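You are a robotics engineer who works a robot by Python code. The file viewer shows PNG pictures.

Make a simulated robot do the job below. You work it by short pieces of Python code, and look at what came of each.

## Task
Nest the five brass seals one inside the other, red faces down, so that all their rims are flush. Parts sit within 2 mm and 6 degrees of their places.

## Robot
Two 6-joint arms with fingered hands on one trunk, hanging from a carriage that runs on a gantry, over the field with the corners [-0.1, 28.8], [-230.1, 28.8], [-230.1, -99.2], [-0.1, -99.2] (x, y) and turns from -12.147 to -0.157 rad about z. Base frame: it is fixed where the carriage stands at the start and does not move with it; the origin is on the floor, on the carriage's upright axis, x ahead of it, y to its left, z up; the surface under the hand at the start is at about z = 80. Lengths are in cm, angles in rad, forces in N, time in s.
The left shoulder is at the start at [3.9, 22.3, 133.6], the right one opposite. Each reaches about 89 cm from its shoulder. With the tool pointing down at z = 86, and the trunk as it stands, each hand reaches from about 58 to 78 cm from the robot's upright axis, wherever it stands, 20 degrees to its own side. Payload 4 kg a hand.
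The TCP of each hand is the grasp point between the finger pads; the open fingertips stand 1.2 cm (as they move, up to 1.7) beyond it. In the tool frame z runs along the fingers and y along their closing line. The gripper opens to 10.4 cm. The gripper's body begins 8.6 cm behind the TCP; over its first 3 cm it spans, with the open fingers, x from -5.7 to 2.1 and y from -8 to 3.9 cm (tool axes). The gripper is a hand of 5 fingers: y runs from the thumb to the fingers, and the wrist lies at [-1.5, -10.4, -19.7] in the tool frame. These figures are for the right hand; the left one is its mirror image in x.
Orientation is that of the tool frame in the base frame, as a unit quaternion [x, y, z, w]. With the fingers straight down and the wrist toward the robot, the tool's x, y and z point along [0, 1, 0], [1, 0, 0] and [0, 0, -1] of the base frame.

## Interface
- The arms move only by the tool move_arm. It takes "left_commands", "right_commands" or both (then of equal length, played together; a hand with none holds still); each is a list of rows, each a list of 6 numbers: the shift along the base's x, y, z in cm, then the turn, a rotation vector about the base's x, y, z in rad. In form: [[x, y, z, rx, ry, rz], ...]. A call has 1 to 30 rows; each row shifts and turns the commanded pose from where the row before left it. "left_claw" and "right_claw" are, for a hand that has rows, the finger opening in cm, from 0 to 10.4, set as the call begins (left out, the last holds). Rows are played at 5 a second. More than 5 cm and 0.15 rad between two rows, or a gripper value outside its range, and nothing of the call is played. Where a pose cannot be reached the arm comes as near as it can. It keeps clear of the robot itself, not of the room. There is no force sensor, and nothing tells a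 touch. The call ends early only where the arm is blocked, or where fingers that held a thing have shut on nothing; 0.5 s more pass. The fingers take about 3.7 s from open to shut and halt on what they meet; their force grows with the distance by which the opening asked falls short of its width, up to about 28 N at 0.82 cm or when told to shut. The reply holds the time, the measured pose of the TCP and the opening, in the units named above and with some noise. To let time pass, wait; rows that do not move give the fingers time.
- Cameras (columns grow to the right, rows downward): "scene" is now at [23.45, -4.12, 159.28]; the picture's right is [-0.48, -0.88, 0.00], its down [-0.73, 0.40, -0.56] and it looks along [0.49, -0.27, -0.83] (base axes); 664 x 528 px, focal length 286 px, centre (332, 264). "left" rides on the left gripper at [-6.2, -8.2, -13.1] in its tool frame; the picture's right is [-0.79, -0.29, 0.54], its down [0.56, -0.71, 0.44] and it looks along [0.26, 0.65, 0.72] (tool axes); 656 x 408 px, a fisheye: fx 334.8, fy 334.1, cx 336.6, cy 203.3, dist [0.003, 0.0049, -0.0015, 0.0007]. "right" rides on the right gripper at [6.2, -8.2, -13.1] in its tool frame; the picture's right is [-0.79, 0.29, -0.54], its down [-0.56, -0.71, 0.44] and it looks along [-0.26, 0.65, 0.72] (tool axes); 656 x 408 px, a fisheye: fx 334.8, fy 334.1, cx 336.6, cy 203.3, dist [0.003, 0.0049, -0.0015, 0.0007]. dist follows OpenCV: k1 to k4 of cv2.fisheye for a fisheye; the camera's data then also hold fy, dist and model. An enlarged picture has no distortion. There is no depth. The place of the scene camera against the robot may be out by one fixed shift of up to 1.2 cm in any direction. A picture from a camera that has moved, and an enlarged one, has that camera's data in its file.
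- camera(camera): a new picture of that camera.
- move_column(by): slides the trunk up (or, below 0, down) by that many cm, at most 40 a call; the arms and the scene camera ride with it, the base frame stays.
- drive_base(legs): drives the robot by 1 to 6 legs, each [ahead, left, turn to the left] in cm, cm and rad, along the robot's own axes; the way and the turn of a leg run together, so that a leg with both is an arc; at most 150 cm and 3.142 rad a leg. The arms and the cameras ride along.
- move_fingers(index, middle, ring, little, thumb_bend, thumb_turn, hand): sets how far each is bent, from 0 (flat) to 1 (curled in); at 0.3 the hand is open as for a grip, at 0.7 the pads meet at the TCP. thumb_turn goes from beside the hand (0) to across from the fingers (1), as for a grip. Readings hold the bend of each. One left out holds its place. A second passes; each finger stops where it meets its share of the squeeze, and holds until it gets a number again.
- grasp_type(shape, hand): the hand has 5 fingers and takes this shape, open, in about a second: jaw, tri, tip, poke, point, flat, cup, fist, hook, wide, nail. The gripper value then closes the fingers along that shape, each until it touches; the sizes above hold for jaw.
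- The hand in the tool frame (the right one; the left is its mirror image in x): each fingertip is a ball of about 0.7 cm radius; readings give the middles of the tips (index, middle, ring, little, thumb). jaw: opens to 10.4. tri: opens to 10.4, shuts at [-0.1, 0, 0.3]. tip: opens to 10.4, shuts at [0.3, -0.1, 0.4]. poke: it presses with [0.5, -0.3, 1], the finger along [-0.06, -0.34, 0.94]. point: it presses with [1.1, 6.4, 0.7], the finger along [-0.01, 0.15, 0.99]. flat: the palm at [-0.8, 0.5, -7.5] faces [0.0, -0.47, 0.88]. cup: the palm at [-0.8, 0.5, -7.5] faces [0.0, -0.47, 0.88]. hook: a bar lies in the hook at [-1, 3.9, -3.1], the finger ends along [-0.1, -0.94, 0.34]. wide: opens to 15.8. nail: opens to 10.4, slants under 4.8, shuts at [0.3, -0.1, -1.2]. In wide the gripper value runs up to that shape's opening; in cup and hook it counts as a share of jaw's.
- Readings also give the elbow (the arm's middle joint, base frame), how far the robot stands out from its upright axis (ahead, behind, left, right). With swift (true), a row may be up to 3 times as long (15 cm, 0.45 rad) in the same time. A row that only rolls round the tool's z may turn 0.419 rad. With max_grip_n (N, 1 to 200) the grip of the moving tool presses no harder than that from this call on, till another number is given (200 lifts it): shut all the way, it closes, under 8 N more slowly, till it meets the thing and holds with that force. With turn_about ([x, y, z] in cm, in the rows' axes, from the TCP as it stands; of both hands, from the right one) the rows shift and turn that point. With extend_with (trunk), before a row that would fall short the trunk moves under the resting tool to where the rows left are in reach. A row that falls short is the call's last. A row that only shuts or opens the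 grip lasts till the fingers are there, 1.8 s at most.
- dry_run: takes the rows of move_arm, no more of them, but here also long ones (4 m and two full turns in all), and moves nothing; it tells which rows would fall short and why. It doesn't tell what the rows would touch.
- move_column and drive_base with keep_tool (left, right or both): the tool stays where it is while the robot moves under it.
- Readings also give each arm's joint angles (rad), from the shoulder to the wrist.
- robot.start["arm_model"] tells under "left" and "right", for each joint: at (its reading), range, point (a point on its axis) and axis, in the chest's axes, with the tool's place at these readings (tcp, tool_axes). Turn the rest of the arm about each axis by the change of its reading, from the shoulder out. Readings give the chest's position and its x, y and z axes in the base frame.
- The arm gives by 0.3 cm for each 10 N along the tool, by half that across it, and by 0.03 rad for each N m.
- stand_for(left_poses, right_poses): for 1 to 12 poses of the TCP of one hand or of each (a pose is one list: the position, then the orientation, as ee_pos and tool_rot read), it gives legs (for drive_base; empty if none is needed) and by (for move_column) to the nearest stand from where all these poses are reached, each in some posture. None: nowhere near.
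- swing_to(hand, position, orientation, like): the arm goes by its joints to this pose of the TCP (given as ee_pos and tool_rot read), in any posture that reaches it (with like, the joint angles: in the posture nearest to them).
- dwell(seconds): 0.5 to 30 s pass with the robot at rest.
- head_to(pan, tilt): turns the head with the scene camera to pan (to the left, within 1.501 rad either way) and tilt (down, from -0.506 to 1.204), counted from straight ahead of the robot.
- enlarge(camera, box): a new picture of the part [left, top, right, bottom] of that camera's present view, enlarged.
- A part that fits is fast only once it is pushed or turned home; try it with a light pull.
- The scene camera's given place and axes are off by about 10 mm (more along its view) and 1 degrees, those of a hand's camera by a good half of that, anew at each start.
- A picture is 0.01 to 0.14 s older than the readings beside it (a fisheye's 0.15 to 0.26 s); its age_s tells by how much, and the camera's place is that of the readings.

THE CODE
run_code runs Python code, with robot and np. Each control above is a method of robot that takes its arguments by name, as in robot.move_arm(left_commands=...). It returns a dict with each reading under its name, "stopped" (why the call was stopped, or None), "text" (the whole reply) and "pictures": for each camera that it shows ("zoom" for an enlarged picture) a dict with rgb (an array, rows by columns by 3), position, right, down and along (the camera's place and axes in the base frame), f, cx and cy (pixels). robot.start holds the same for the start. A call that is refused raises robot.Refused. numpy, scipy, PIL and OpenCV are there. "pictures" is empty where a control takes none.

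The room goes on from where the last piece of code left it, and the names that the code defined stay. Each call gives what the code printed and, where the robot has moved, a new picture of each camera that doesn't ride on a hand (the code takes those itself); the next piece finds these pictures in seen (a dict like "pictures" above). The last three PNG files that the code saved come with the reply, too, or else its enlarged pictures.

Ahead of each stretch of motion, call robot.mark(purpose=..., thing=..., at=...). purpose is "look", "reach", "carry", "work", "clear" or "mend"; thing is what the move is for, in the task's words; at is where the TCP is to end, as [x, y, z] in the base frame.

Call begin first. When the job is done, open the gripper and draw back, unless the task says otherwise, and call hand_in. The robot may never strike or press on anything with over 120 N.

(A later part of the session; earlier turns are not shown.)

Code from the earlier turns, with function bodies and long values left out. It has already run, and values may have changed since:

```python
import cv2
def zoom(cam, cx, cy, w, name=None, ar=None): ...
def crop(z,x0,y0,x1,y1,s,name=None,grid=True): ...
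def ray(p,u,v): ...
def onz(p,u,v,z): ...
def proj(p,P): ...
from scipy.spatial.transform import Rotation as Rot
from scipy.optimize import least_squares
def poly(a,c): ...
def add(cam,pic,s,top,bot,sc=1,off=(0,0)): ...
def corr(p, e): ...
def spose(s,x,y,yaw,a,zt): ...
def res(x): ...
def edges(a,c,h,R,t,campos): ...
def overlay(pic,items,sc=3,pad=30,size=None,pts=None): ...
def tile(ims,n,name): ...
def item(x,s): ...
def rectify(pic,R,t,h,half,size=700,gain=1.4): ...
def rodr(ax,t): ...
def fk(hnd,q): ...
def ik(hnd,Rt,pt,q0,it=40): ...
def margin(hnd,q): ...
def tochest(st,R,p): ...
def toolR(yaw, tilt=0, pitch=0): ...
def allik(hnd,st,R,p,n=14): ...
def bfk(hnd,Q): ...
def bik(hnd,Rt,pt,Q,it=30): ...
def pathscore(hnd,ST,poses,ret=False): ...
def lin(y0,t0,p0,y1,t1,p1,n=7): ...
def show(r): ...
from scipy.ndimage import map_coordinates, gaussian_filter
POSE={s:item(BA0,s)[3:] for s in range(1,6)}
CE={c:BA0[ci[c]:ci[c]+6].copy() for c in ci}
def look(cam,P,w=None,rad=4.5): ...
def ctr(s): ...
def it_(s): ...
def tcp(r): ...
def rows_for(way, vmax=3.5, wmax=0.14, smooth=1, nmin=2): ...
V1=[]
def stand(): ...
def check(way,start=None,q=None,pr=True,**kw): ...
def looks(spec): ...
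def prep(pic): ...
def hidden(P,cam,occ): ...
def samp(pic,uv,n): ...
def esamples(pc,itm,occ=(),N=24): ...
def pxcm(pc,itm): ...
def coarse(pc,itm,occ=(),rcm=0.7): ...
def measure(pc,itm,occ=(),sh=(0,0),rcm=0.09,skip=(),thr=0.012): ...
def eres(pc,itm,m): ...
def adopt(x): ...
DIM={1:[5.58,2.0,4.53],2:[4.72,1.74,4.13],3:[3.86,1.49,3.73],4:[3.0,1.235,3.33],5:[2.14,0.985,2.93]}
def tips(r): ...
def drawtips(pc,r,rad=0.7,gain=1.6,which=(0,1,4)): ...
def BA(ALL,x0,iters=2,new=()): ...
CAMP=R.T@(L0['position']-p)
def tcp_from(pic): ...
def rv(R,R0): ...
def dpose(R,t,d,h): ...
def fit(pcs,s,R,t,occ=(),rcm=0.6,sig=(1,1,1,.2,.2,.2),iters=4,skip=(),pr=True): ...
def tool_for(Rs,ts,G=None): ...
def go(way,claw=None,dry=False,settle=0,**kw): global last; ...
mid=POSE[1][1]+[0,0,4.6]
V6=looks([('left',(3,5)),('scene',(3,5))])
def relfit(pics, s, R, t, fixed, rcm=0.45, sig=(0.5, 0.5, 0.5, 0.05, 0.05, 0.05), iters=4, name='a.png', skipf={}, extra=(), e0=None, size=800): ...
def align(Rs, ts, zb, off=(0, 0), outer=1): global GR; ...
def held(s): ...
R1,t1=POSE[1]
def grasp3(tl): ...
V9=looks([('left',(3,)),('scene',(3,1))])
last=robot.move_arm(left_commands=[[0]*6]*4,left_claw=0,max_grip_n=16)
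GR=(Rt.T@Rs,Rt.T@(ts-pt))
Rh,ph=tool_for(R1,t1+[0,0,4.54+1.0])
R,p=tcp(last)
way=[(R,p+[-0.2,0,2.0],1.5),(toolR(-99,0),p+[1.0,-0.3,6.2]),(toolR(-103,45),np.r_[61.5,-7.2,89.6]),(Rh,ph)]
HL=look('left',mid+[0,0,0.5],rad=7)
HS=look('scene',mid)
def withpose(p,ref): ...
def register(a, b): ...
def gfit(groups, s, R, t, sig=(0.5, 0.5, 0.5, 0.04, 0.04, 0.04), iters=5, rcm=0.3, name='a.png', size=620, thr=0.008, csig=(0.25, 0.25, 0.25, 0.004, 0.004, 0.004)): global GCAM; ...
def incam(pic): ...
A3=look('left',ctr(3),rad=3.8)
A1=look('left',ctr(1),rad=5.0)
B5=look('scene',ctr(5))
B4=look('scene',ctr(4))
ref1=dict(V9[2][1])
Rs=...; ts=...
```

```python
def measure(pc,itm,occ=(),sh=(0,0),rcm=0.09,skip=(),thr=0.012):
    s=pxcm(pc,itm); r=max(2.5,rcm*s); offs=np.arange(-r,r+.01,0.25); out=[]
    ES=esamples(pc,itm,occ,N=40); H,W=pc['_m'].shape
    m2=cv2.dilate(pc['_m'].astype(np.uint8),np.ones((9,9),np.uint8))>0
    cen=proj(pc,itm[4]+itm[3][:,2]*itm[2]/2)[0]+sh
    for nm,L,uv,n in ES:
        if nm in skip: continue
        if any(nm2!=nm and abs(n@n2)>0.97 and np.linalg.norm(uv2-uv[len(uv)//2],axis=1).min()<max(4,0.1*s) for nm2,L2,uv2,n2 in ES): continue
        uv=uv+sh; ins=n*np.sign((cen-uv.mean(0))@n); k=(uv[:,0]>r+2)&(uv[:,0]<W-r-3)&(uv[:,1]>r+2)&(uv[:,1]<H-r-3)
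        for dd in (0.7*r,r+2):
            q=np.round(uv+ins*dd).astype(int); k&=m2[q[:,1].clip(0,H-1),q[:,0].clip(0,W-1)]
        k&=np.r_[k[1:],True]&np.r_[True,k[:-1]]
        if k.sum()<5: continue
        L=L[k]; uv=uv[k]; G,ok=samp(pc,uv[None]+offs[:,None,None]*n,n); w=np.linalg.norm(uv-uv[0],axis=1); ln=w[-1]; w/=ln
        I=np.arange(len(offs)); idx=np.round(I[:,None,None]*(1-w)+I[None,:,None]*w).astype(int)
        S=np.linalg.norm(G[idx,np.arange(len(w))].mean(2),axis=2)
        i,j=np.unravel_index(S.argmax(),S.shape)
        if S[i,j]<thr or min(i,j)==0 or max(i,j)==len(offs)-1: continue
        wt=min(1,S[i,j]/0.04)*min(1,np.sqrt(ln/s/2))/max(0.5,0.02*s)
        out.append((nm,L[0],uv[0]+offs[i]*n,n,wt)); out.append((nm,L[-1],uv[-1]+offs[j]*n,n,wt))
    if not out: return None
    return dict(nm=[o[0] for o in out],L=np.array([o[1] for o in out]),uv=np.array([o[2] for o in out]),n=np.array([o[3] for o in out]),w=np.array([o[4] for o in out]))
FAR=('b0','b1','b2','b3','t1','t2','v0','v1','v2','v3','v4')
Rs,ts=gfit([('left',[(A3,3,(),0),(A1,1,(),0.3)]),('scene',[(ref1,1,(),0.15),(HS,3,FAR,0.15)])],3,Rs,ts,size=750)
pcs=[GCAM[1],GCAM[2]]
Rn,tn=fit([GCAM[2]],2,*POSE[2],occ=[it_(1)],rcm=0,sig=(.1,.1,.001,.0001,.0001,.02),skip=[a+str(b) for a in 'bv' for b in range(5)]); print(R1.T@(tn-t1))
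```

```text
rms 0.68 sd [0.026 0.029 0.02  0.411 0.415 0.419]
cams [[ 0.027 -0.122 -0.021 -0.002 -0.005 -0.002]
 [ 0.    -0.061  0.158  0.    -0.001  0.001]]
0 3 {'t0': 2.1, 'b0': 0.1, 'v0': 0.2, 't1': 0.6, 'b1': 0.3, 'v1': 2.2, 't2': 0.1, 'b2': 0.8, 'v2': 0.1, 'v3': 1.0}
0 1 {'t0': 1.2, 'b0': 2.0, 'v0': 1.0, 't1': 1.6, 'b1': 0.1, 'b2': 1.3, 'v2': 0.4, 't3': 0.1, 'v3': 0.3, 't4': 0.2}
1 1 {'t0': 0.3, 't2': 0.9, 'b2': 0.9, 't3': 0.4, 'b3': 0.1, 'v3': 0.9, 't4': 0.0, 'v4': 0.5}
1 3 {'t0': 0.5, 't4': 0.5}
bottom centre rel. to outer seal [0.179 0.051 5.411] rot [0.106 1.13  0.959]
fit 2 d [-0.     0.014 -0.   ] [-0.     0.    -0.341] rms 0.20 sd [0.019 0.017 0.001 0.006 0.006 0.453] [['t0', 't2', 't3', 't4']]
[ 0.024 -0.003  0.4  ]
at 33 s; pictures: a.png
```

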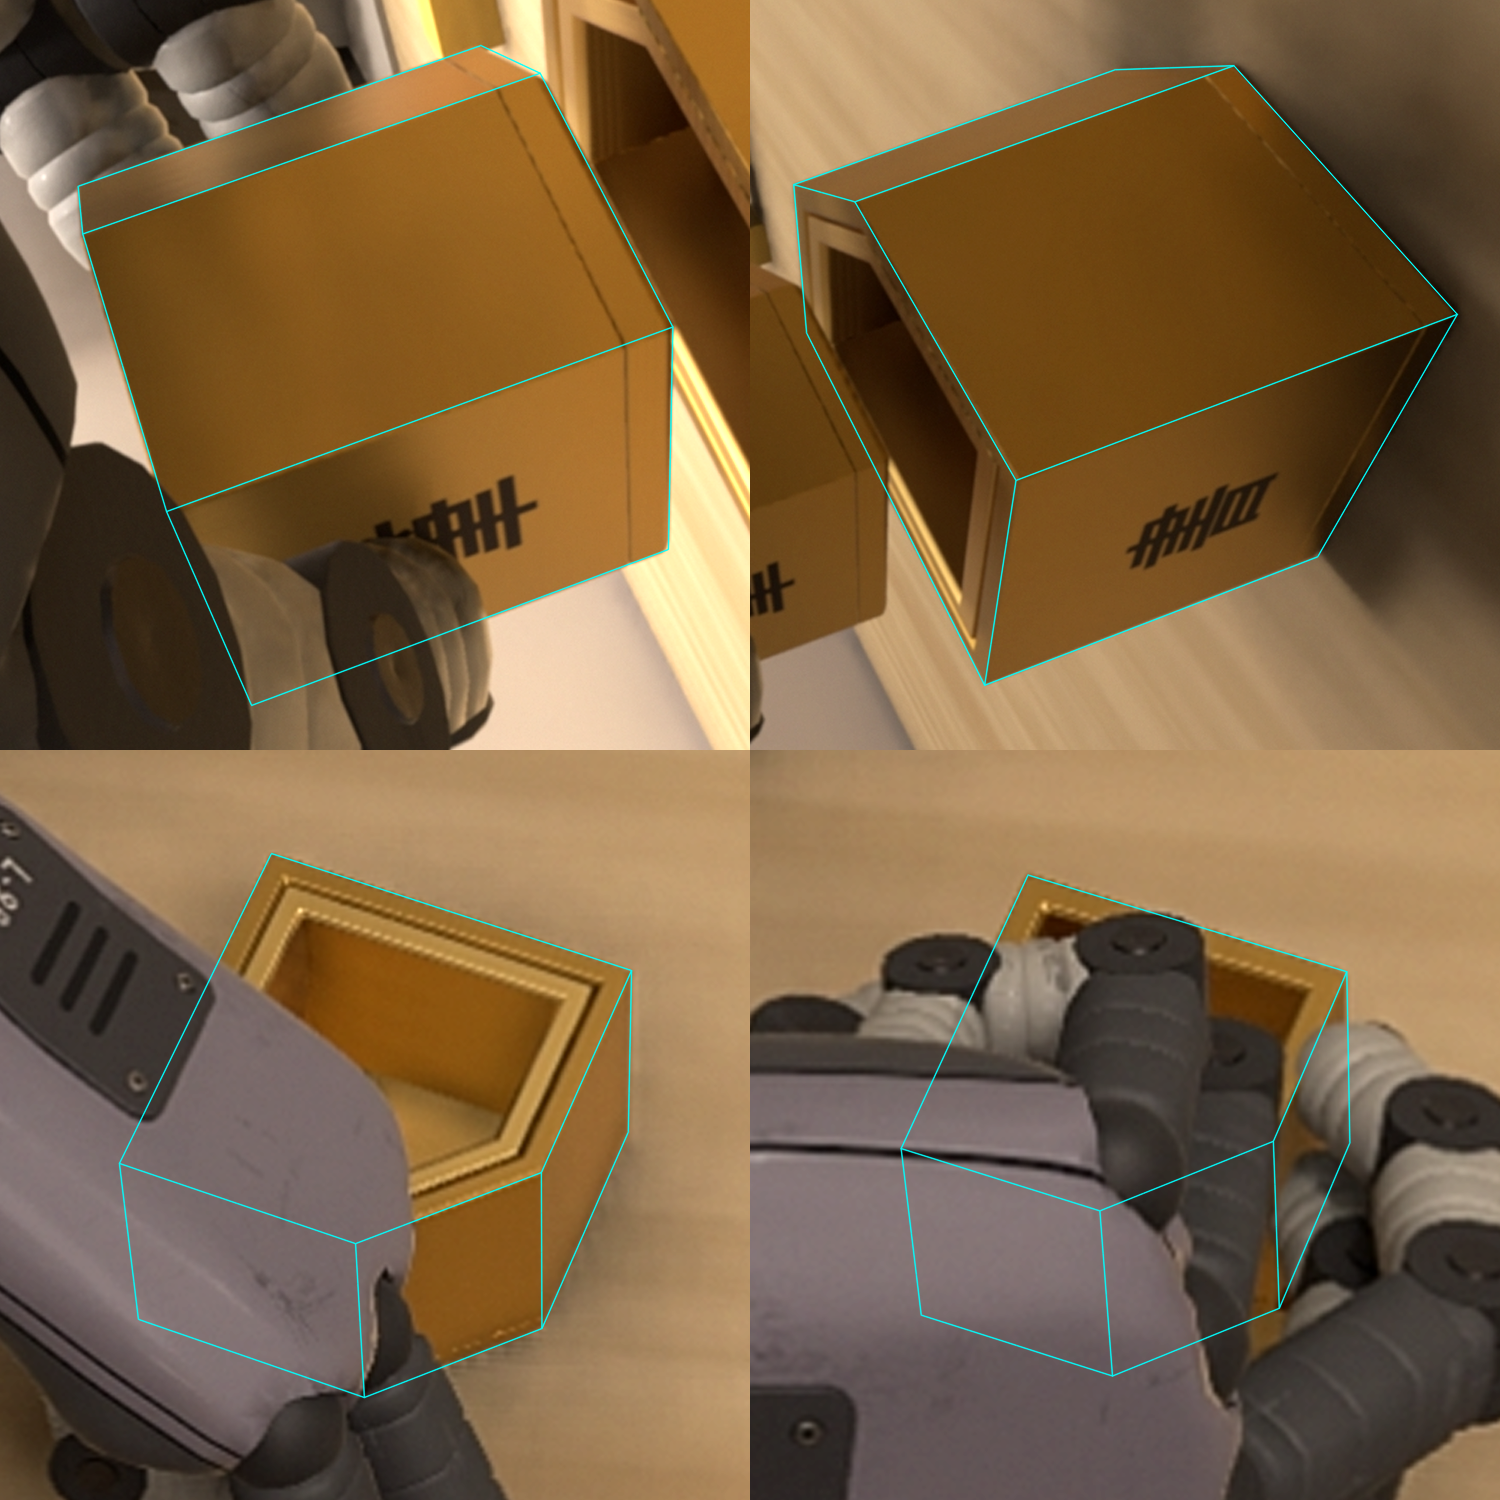

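```python
Rt,pt=tcp_from(GCAM[0]); GC=(Rt.T@Rs,Rt.T@(ts-pt))
def incam2(pic): Rt,pt=tcp_from(corr(pic,CE['left'])); return Rt@GC[0],pt+Rt@GC[1]
Rs_=Rot.from_rotvec(0.75*Rot.from_matrix(Rs@R1.T).as_rotvec()).as_matrix()@R1
go([align(Rs_,ts,4.54+0.25,off=(0.02,0))],settle=2); held(3)
A3=look('left',ctr(3),rad=3.8); A1=look('left',ctr(1),rad=5.0); HS=look('scene',mid); print(register(ref1,HS))
Rs,ts=gfit([('left',[(A3,3,(),0),(A1,1,(),0.3)]),('scene',[(ref1,1,(),0.15),(HS,3,FAR,0.15)])],3,*incam2(A3),size=750)
```

```text
{'stopped': None, 'time': 33.7, 'left_ee_pos': [64.42, -8.25, 87.38], 'left_tool_rot': [0.838, -0.113, 0.53, 0.069], 'left_grip_width': 3.23, 'left_shape': 'tri', 'left_bend': [0.59, 0.59, 1.0, 1.0, 0.57, 1.0], 'left_fingertips': [[-0.65, 2.15, 0.34], [1.04, 2.24, 0.38], [2.74, -0.41, -6.63], [4.23, -0.76, -7.0], [0.05, -2.59, 0.29]], 'left_joint angles': [-0.225, 0.531, 0.0, 1.918, 0.836, -0.454, -1.635], 'chest position': [-0.38, -7.99, 129.2], 'robot x, y, heading': [-0.19, -8.03, -0.638]}
rows 4 err [ 0.087  0.133 -0.171] [-0.489 -0.255  0.281]
(0.9, array([ 0.039, -0.21 ], dtype=float32))
rms 0.77 sd [0.025 0.027 0.021 0.504 0.436 0.394]
cams [[ 0.135 -0.029 -0.061 -0.001 -0.008 -0.001]
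 [-0.012 -0.088  0.091 -0.    -0.001  0.001]]
0 3 {'b0': 0.3, 'v0': 1.8, 't1': 0.8, 'b1': 1.0, 'v1': 2.2, 't2': 0.3, 'b2': 0.5, 'v2': 0.3, 'v3': 0.5}
0 1 {'t0': 2.0, 'v0': 0.1, 't1': 1.2, 'b1': 0.1, 'v1': 3.0, 'b2': 1.4, 'v2': 0.2, 'v3': 0.6, 't4': 0.4}
1 1 {'t0': 0.4, 't2': 0.6, 'b2': 0.7, 't3': 0.4, 'b3': 0.0, 'v3': 0.8, 't4': 0.2, 'v4': 0.7}
1 3 {'t0': 0.2, 't4': 0.3}
bottom centre rel. to outer seal [-0.007  0.007  4.794] rot [0.13  1.2   0.302]
at 34 s; pictures: scene, a.png
```

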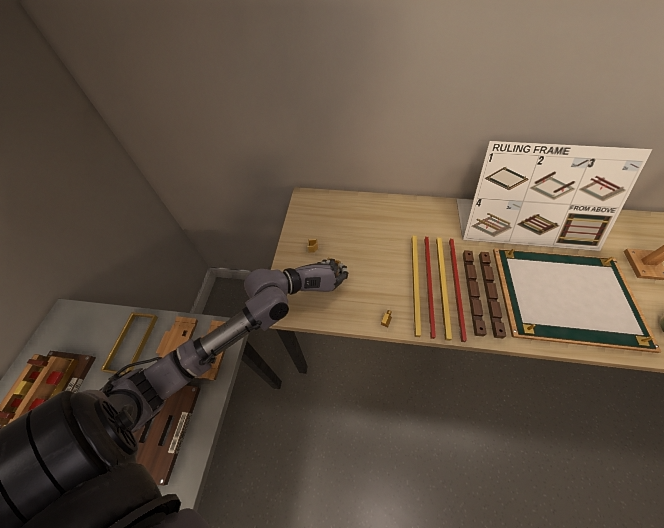

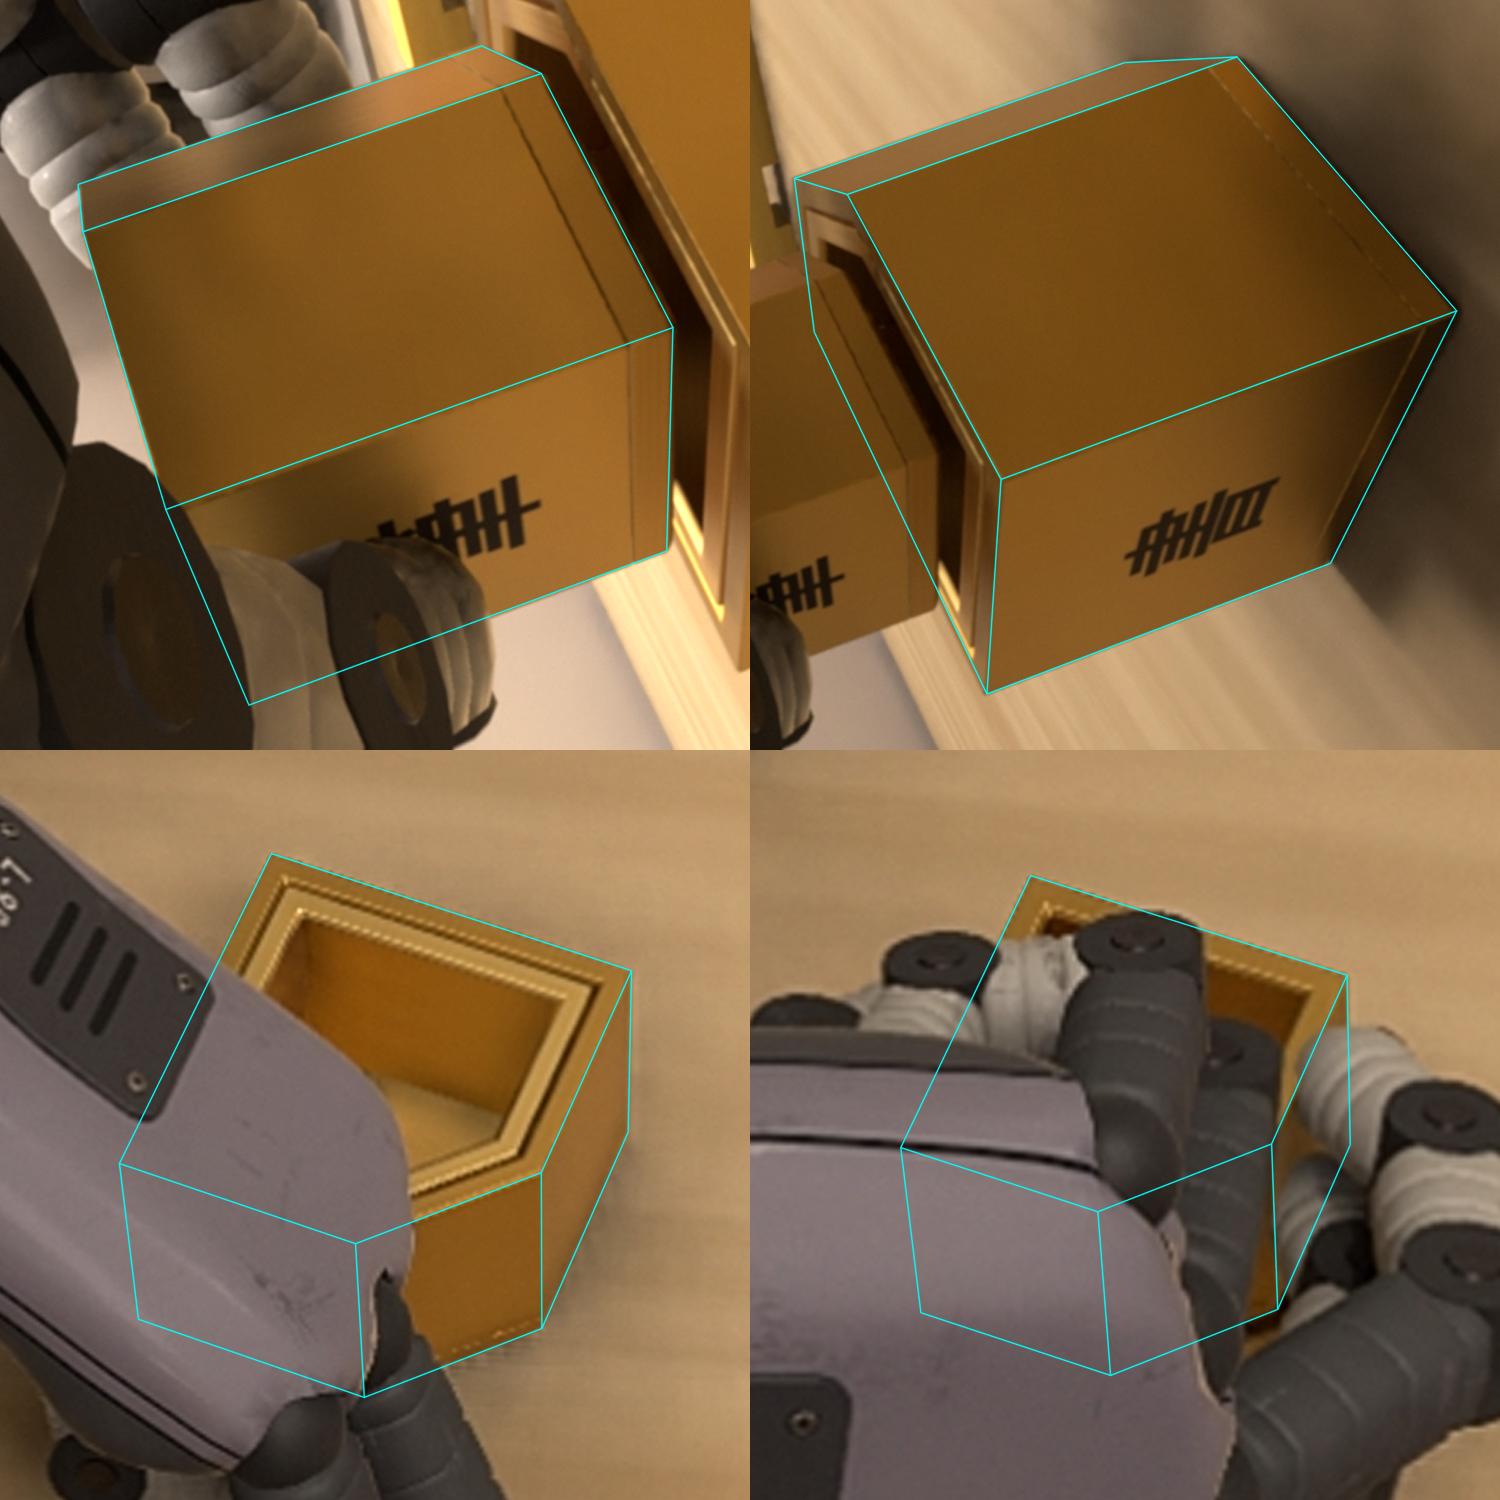

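```python
Rt,pt=tcp_from(GCAM[0]); GC=(Rt.T@Rs,Rt.T@(ts-pt))
Rs_=Rot.from_rotvec(0.5*Rot.from_matrix(Rs@R1.T).as_rotvec()).as_matrix()@R1
go([align(Rs_,ts,4.54-0.9,off=(0.01,0))],vmax=0.4); held(3)
A3=look('left',ctr(3),rad=3.8); A1=look('left',ctr(1),rad=5.0); HS=look('scene',mid)
Rs,ts=gfit([('left',[(A3,3,(),0),(A1,1,(),0.3)]),('scene',[(ref1,1,(),0.15),(HS,3,FAR,0.15)])],3,*incam2(A3),size=750)
```

```text
{'stopped': None, 'time': 35.0, 'left_ee_pos': [64.29, -8.41, 86.14], 'left_tool_rot': [0.84, -0.118, 0.525, 0.068], 'left_grip_width': 3.26, 'left_shape': 'tri', 'left_bend': [0.59, 0.59, 1.0, 1.0, 0.57, 1.0], 'left_fingertips': [[-0.65, 2.15, 0.34], [1.04, 2.24, 0.38], [2.74, -0.41, -6.63], [4.25, -0.74, -7.13], [0.05, -2.59, 0.29]], 'left_joint angles': [-0.215, 0.522, 0.0, 1.887, 0.883, -0.459, -1.693], 'chest position': [-0.38, -8.0, 129.2], 'robot x, y, heading': [-0.19, -8.03, -0.638]}
rows 4 err [-0.141 -0.162 -0.087] [ 0.262 -0.014 -0.283]
rms 0.71 sd [0.025 0.029 0.026 0.496 0.436 0.428]
cams [[-0.034 -0.011  0.175 -0.004 -0.006  0.   ]
 [-0.018 -0.109  0.05  -0.    -0.001  0.001]]
0 3 {'t0': 2.5, 'v0': 1.2, 't1': 0.7, 't2': 0.1, 'v2': 0.1, 'v3': 0.5}
0 1 {'b0': 1.9, 'v0': 2.2, 't1': 0.9, 'b1': 0.2, 'v1': 2.2, 't2': 0.4, 'b2': 0.9, 'v2': 0.0, 'v3': 0.2, 't4': 0.2}
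1 1 {'t0': 0.5, 't2': 0.5, 'b2': 0.7, 't3': 0.4, 'b3': 0.1, 'v3': 0.8, 't4': 0.4, 'v4': 0.6}
1 3 {'t0': 0.9, 't4': 0.2}
bottom centre rel. to outer seal [ 0.015 -0.029  3.555] rot [-0.028 -0.466 -0.498]
at 35 s; pictures: scene, a.png
```

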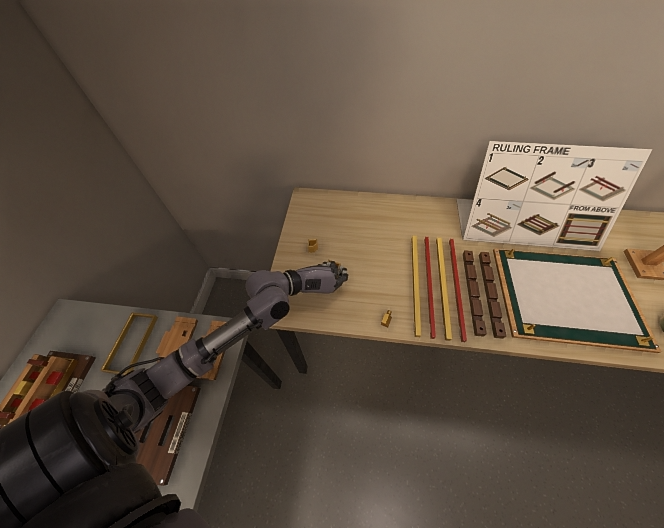

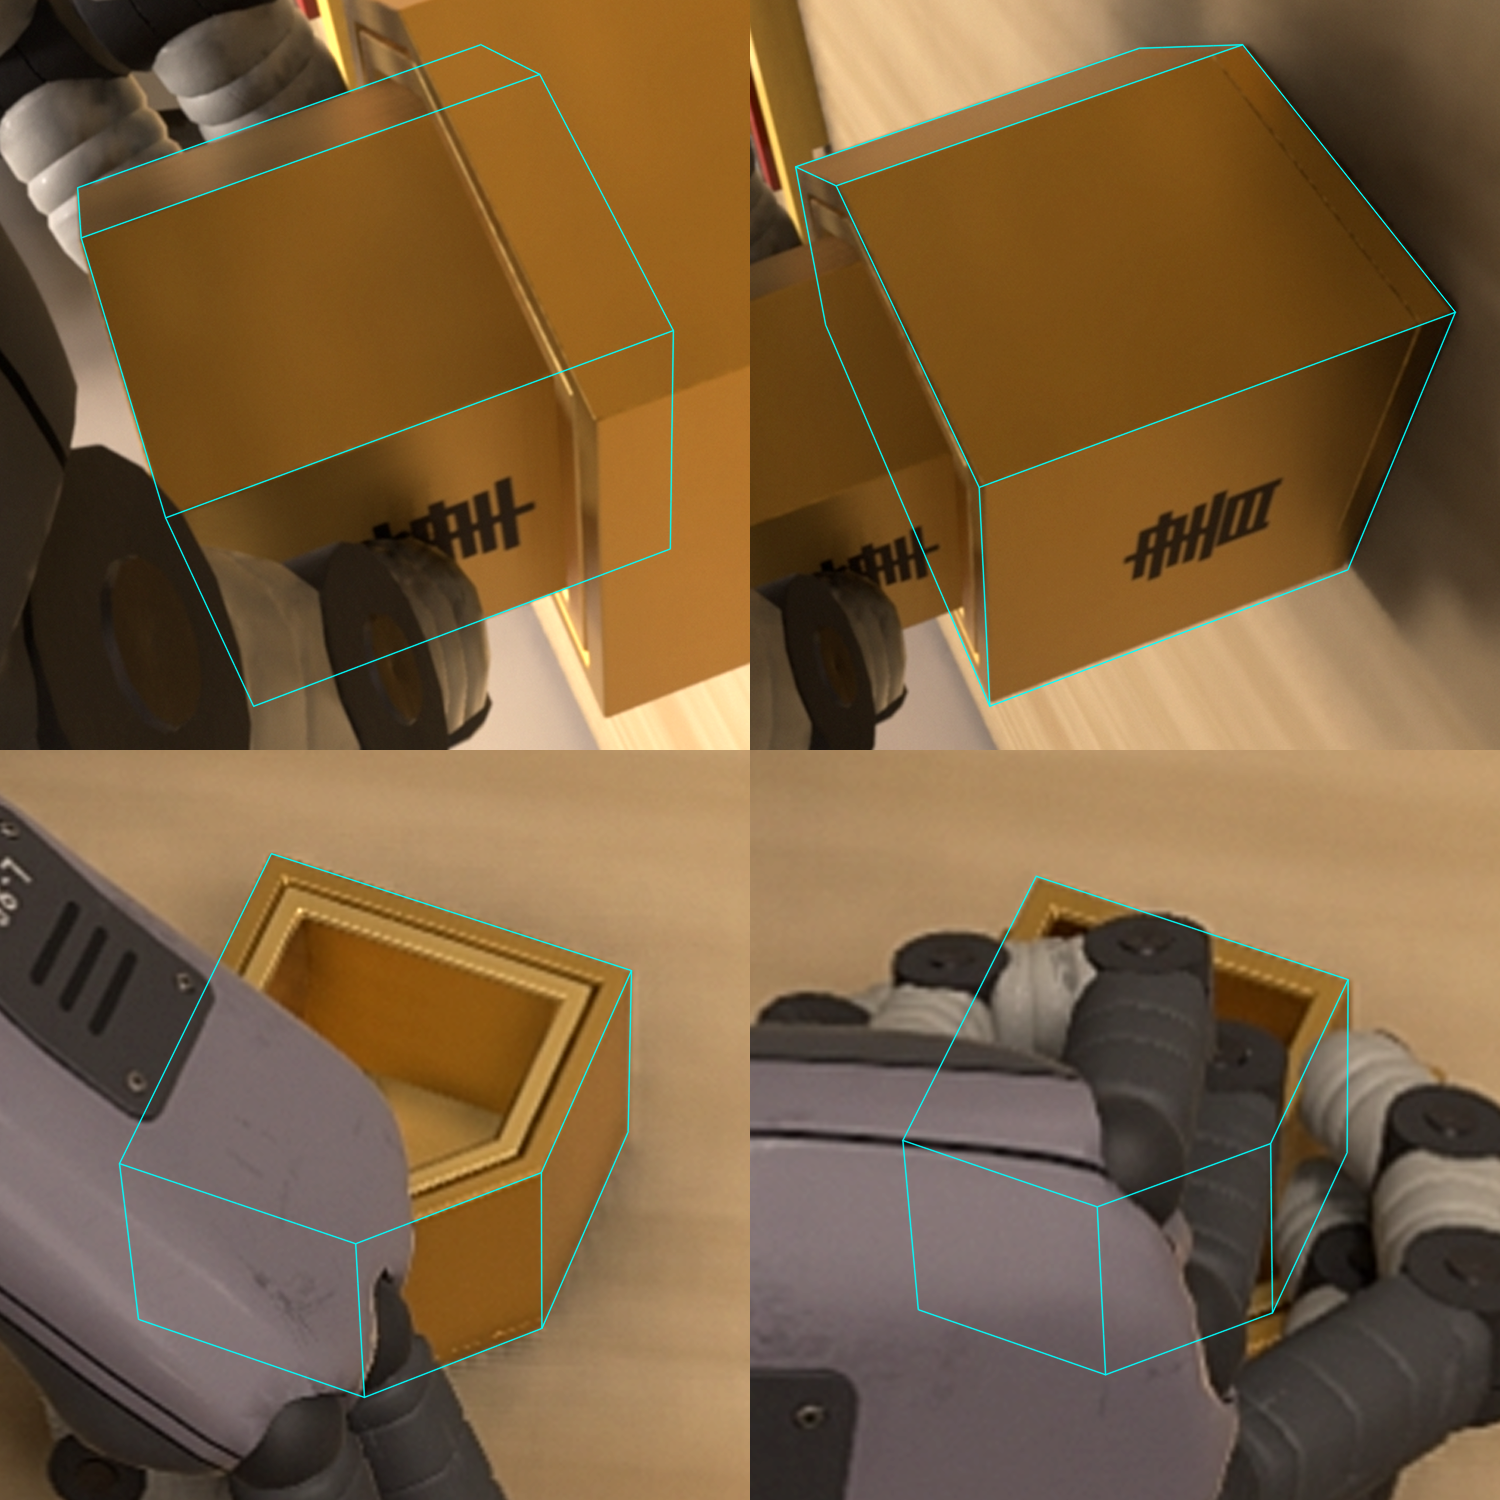

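```python
R,p=tcp(last)
robot.mark(purpose='clear',thing='third brass seal',at=(p+[0,0,0.15]).tolist())
last=robot.move_arm(left_commands=[[0]*6,[0,0,0.05,0,0,0],[0,0,0.1,0,0,0]],left_claw=5.2); show(last)
A1=look('left',mid,rad=6.0); HS=look('scene',mid)
tile([overlay(corr(A1,CE['left']),[it_(1)],size=800,pad=130),overlay(corr(HS,CE['scene']),[it_(1)],size=800,pad=50)],2,'a.png')
```

```text
{'stopped': None, 'time': 36.8, 'left_ee_pos': [64.46, -8.42, 86.44], 'left_tool_rot': [0.84, -0.118, 0.525, 0.068], 'left_grip_width': 5.09, 'left_shape': 'tri', 'left_bend': [0.51, 0.5, 0.95, 0.96, 0.5, 1.0], 'left_fingertips': [[-0.71, 3.2, 0.39], [1.0, 3.25, 0.41], [2.6, -0.71, -5.51], [4.2, -0.93, -6.13], [-0.02, -3.41, 0.28]], 'left_joint angles': [-0.215, 0.524, 0.0, 1.89, 0.88, -0.461, -1.686], 'chest position': [-0.36, -7.99, 129.2], 'robot x, y, heading': [-0.19, -8.04, -0.638]}
at 37 s; pictures: scene, a.png
```

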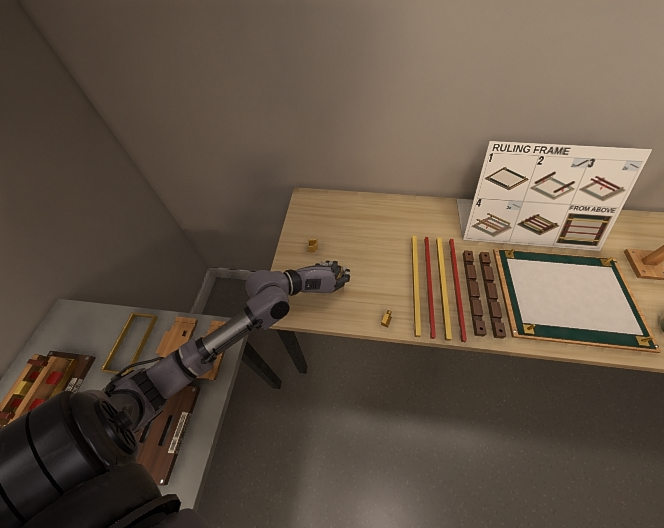

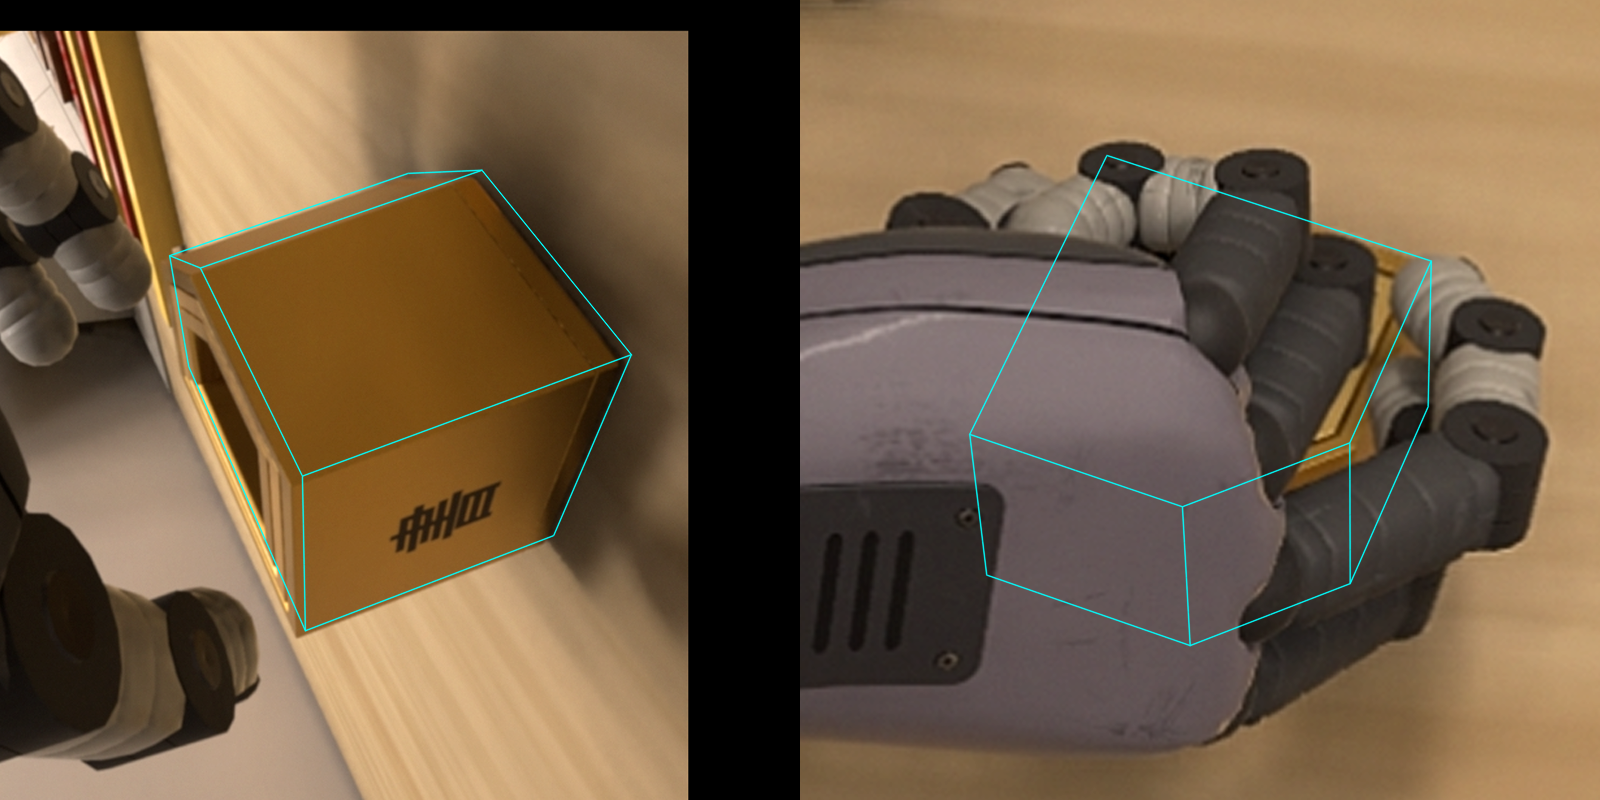

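```python
POSE[3]=(R1,t1+R1@[0.02,0,0.81])
R4,t4=POSE[4]; yaw4=np.degrees(np.arctan2(R4[1,1],R4[0,1])); g4=t4+R4@[-0.7,0.1,2.85]
R,p=tcp(last)
way=[(R,p+[0,0,1.5],2.0),(toolR(-97,35),np.r_[69,-5,89.5]),(toolR(yaw4,0),g4+[0,0,3.3])]
check(way); 
robot.mark(purpose='reach',thing='fourth brass seal',at=g4.tolist())
last=robot.grasp_type(shape='tip',hand='left'); show(last)
rows=rows_for([tcp(last)]+way); d=robot.dry_run(left_commands=rows)['text']; print(d)
if 'every row is in reach' in d:
    go(way,claw=5.0,settle=2)
    V11=looks([('left',(4,)),('scene',(4,1))])
    tile([overlay(corr(p,CE[c]),[it_(s)],size=650,pad=110,pts=tips(last)) for c,p,s in V11],3,'a.png')
    Rs,ts=fit([corr(V11[0][1],CE['left'])],4,*POSE[4],sig=(.3,.3,.1,.005,.005,.01))
    Rt,pt=tcp_from(V11[0][1]); print(pt,'tcp in seal frame',(pt-ts)@Rs); print('tips in seal frame',((np.array(last['left_fingertips'])@Rt.T+pt-ts)@Rs)[[0,1,4]])
```

```text
[[64.46 -8.42 87.55 -0.21  0.54  1.91  0.85 -0.48 -1.64  0.  ]
 [65.34 -7.76 88.24 -0.18  0.58  1.92  0.81 -0.57 -1.48  0.01]
 [66.45 -6.92 88.62 -0.13  0.63  1.91  0.83 -0.68 -1.34  0.01]
 [67.56 -6.08 89.01 -0.06  0.67  1.88  0.87 -0.8  -1.24  0.  ]
 [68.67 -5.25 89.39  0.02  0.7   1.83  0.94 -0.93 -1.17  0.  ]
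 [69.97 -4.38 89.04  0.11  0.71  1.73  1.01 -1.03 -1.14  0.  ]
 [71.35 -3.5  88.38  0.2   0.7   1.61  1.06 -1.12 -1.12  0.  ]
 [72.73 -2.62 87.72  0.31  0.69  1.46  1.1  -1.22 -1.12  0.01]
 [74.11 -1.74 87.06  0.44  0.66  1.27  1.11 -1.31 -1.13  0.  ]
 [75.49 -0.86 86.41  0.6   0.63  1.01  1.09 -1.39 -1.17  0.  ]
 [76.04 -0.51 86.14  0.69  0.62  0.87  1.07 -1.41 -1.21  0.01]]
{'stopped': None, 'time': 37.7, 'left_ee_pos': [64.45, -8.41, 86.44], 'left_tool_rot': [0.84, -0.119, 0.525, 0.069], 'left_grip_width': 9.42, 'left_shape': 'tip', 'left_bend': [0.32, 0.92, 0.95, 0.96, 0.36, 0.98], 'left_fingertips': [[-1.06, 5.46, 0.42], [1.02, -0.4, -4.52], [2.6, -0.71, -5.51], [4.2, -0.93, -6.13], [0.06, -5.87, 0.08]], 'left_joint angles': [-0.215, 0.524, 0.0, 1.89, 0.88, -0.461, -1.686], 'chest position': [-0.36, -7.99, 129.2], 'robot x, y, heading': [-0.19, -8.03, -0.638]}
every row is in reach
left fingertips at the last pose, as now bent (base frame): [[75.7, -6.1, 85.8], [77.0, 0.1, 90.9], [78.5, 0.6, 91.7], [80.1, 1.0, 92.4], [75.2, 5.5, 86.0]]
{'stopped': None, 'time': 41.1, 'left_ee_pos': [75.86, -0.44, 86.16], 'left_tool_rot': [0.998, 0.067, -0.003, -0.002], 'left_grip_width': 4.98, 'left_shape': 'tip', 'left_bend': [0.51, 0.93, 0.95, 0.96, 0.51, 1.0], 'left_fingertips': [[-0.76, 3.14, 0.31], [0.97, -0.36, -4.71], [2.6, -0.71, -5.51], [4.21, -1.0, -6.24], [0.01, -3.27, 0.3]], 'left_joint angles': [0.672, 0.625, 0.0, 0.899, 1.07, -1.415, -1.189], 'chest position': [-0.36, -8.0, 129.2], 'robot x, y, heading': [-0.19, -8.04, -0.638]}
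rows 13 err [-0.178  0.072  0.015] [0.206 0.358 0.15 ]
fit 4 d [ 0.033 -0.095 -0.07 ] [-0.061  0.012  0.045] rms 0.69 sd [0.025 0.031 0.065 0.26  0.215 0.283] [['t0', 'b0', 'v0', 't1', 'b1', 'v1', 't2', 'v2', 't3', 't4']]
[75.911 -0.427 86.073] tcp in seal frame [-0.564 -0.094  6.148]
tips in seal frame [[ 0.197  3.044  5.823]
 [-1.56  -0.426 10.854]
 [-0.57  -3.366  5.868]]
at 41 s; pictures: scene, a.png
```

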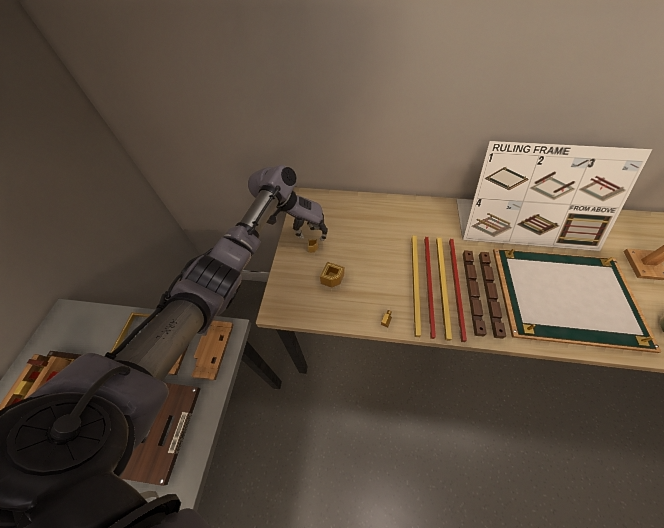

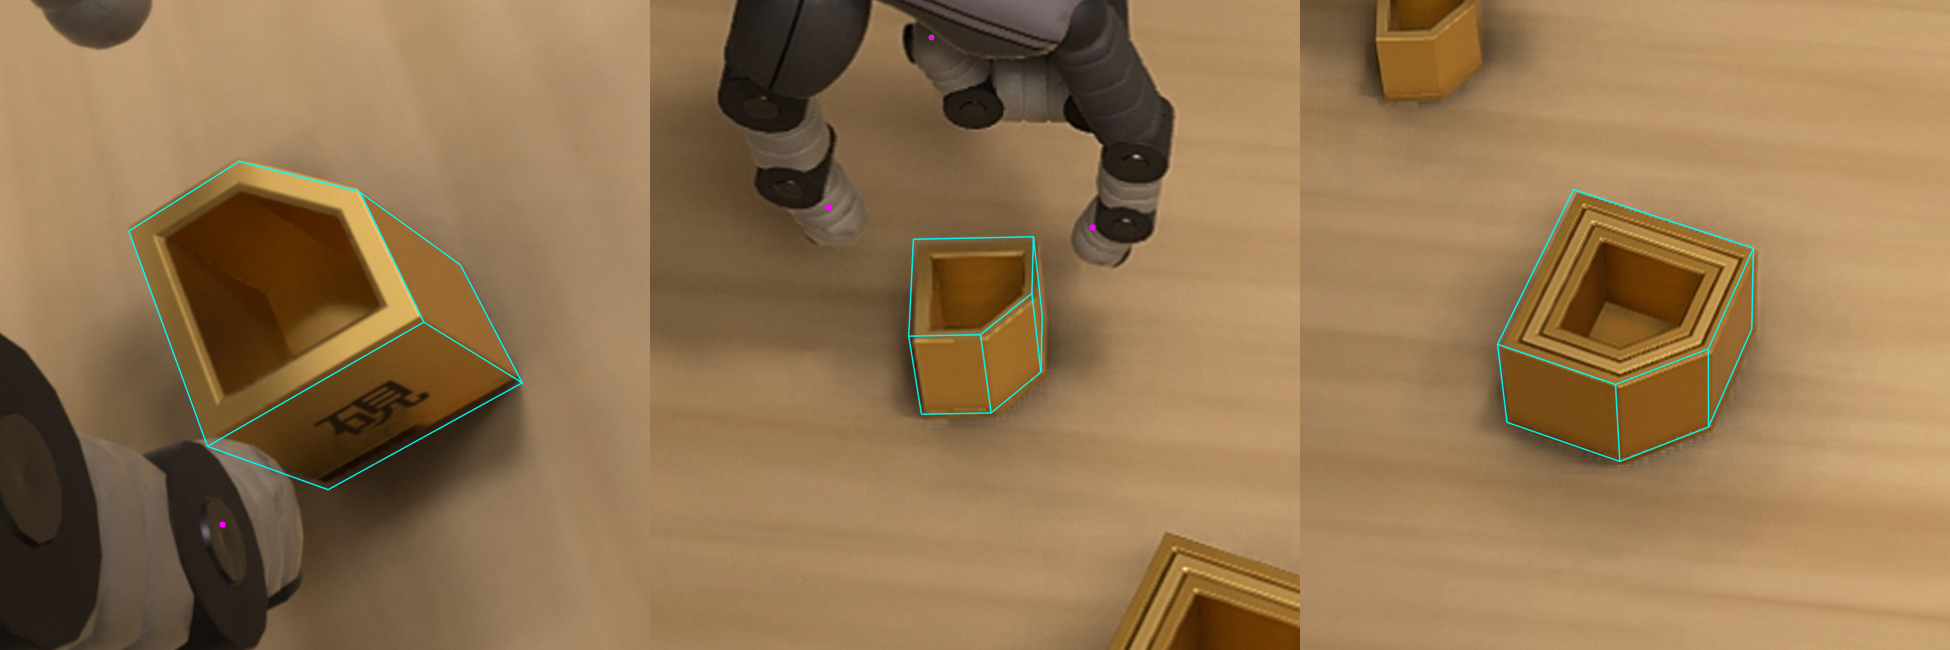

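```python
ref1=dict(V11[2][1]); ref1['old']=True
def delta_to(Rt,pt,Rw,pw):
    # apply to the present reading the move that takes (Rt,pt) to (Rw,pw)
    R,p=tcp(last); return Rw@Rt.T@R, p+pw-pt
PIN=np.array([-0.29,-0.12,0.31])
Rw=toolR(yaw4+8.5); pw=ts+Rs@[-0.3,0,2.55]-Rw@PIN
Rg,pg=delta_to(Rt,pt,Rw,pw)
go([(Rg,pg+[0,0,1.6]),(Rg,pg)],vmax=1.2)
A=look('left',ctr(4),rad=3.8); pc=corr(A,CE['left'])
Rs,ts=fit([pc],4,*POSE[4],sig=(.3,.3,.1,.005,.005,.01),rcm=0.35)
Rt,pt=tcp_from(A); loc=(pt+Rt@PIN-ts)@Rs; print('pinch in seal frame',loc); G9=(Rt.T@Rs,Rt.T@(ts-pt))
ims=[overlay(pc,[(*DIM[4],Rs,ts)],size=650,pad=110)]
if np.abs(loc-[-0.3,0,2.55]).max()<0.22:
    last=robot.move_arm(left_commands=[[0]*6]*4,left_claw=0,max_grip_n=10); show(last)
    A=look('left',ctr(4),rad=3.8); pc=corr(A,CE['left']); Rt,pt=tcp_from(A)
    Rs,ts=fit([pc],4,Rt@G9[0],pt+Rt@G9[1],sig=(.3,.3,.2,.05,.05,.1),rcm=0.3); GR=(Rt.T@Rs,Rt.T@(ts-pt))
    print('tips in seal frame',((np.array(last['left_fingertips'])@Rt.T+pt-ts)@Rs)[[0,4]])
    ims+=[overlay(pc,[(*DIM[4],Rs,ts)],size=650,pad=110),overlay(corr(look('scene',ctr(4)),CE['scene']),[it_(4)],size=650,pad=60)]
tile(ims,3,'a.png')
```

```text
{'stopped': None, 'time': 42.3, 'left_ee_pos': [76.02, -0.66, 83.08], 'left_tool_rot': [0.99, 0.141, 0.002, 0.0], 'left_grip_width': 4.98, 'left_shape': 'tip', 'left_bend': [0.51, 0.93, 0.95, 0.96, 0.51, 1.0], 'left_fingertips': [[-0.76, 3.14, 0.31], [0.97, -0.36, -4.71], [2.6, -0.71, -5.51], [4.21, -1.0, -6.24], [0.01, -3.27, 0.3]], 'left_joint angles': [0.6, 0.604, 0.0, 0.92, 1.044, -1.271, -1.08], 'chest position': [-0.36, -8.0, 129.2], 'robot x, y, heading': [-0.19, -8.03, -0.638]}
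rows 4 err [ 0.098 -0.053  0.207] [ 0.069 -0.203  0.104]
fit 4 d [ 0.035 -0.057 -0.045] [-0.046 -0.141  0.024] rms 0.40 sd [0.026 0.021 0.049 0.233 0.279 0.29 ] [['t0', 'b0', 'v0', 't1', 'b1', 'v1', 't2', 'v2', 't3', 't4']]
pinch in seal frame [-0.408  0.089  2.739]
{'stopped': None, 'time': 44.5, 'left_ee_pos': [76.01, -0.63, 83.05], 'left_tool_rot': [0.99, 0.14, 0.002, 0.0], 'left_grip_width': 2.48, 'left_shape': 'tip', 'left_bend': [0.62, 0.99, 1.0, 1.0, 0.59, 1.0], 'left_fingertips': [[-0.69, 1.7, 0.4], [0.97, -0.39, -5.55], [2.71, -0.8, -6.28], [4.19, -0.9, -6.78], [0.13, -2.24, 0.31]], 'left_joint angles': [0.6, 0.606, 0.0, 0.92, 1.045, -1.269, -1.08], 'chest position': [-0.36, -7.99, 129.2], 'robot x, y, heading': [-0.19, -8.03, -0.638]}
fit 4 d [ 0.134 -0.104  0.072] [ 0.582 -0.173 -3.88 ] rms 0.28 sd [0.032 0.034 0.061 0.558 0.371 0.441] [['t0', 't1', 'b1', 'v1', 't2', 'v2', 't4']]
tips in seal frame [[-0.286  1.803  2.585]
 [-0.249 -2.222  2.654]]
at 45 s; pictures: scene, a.png
```

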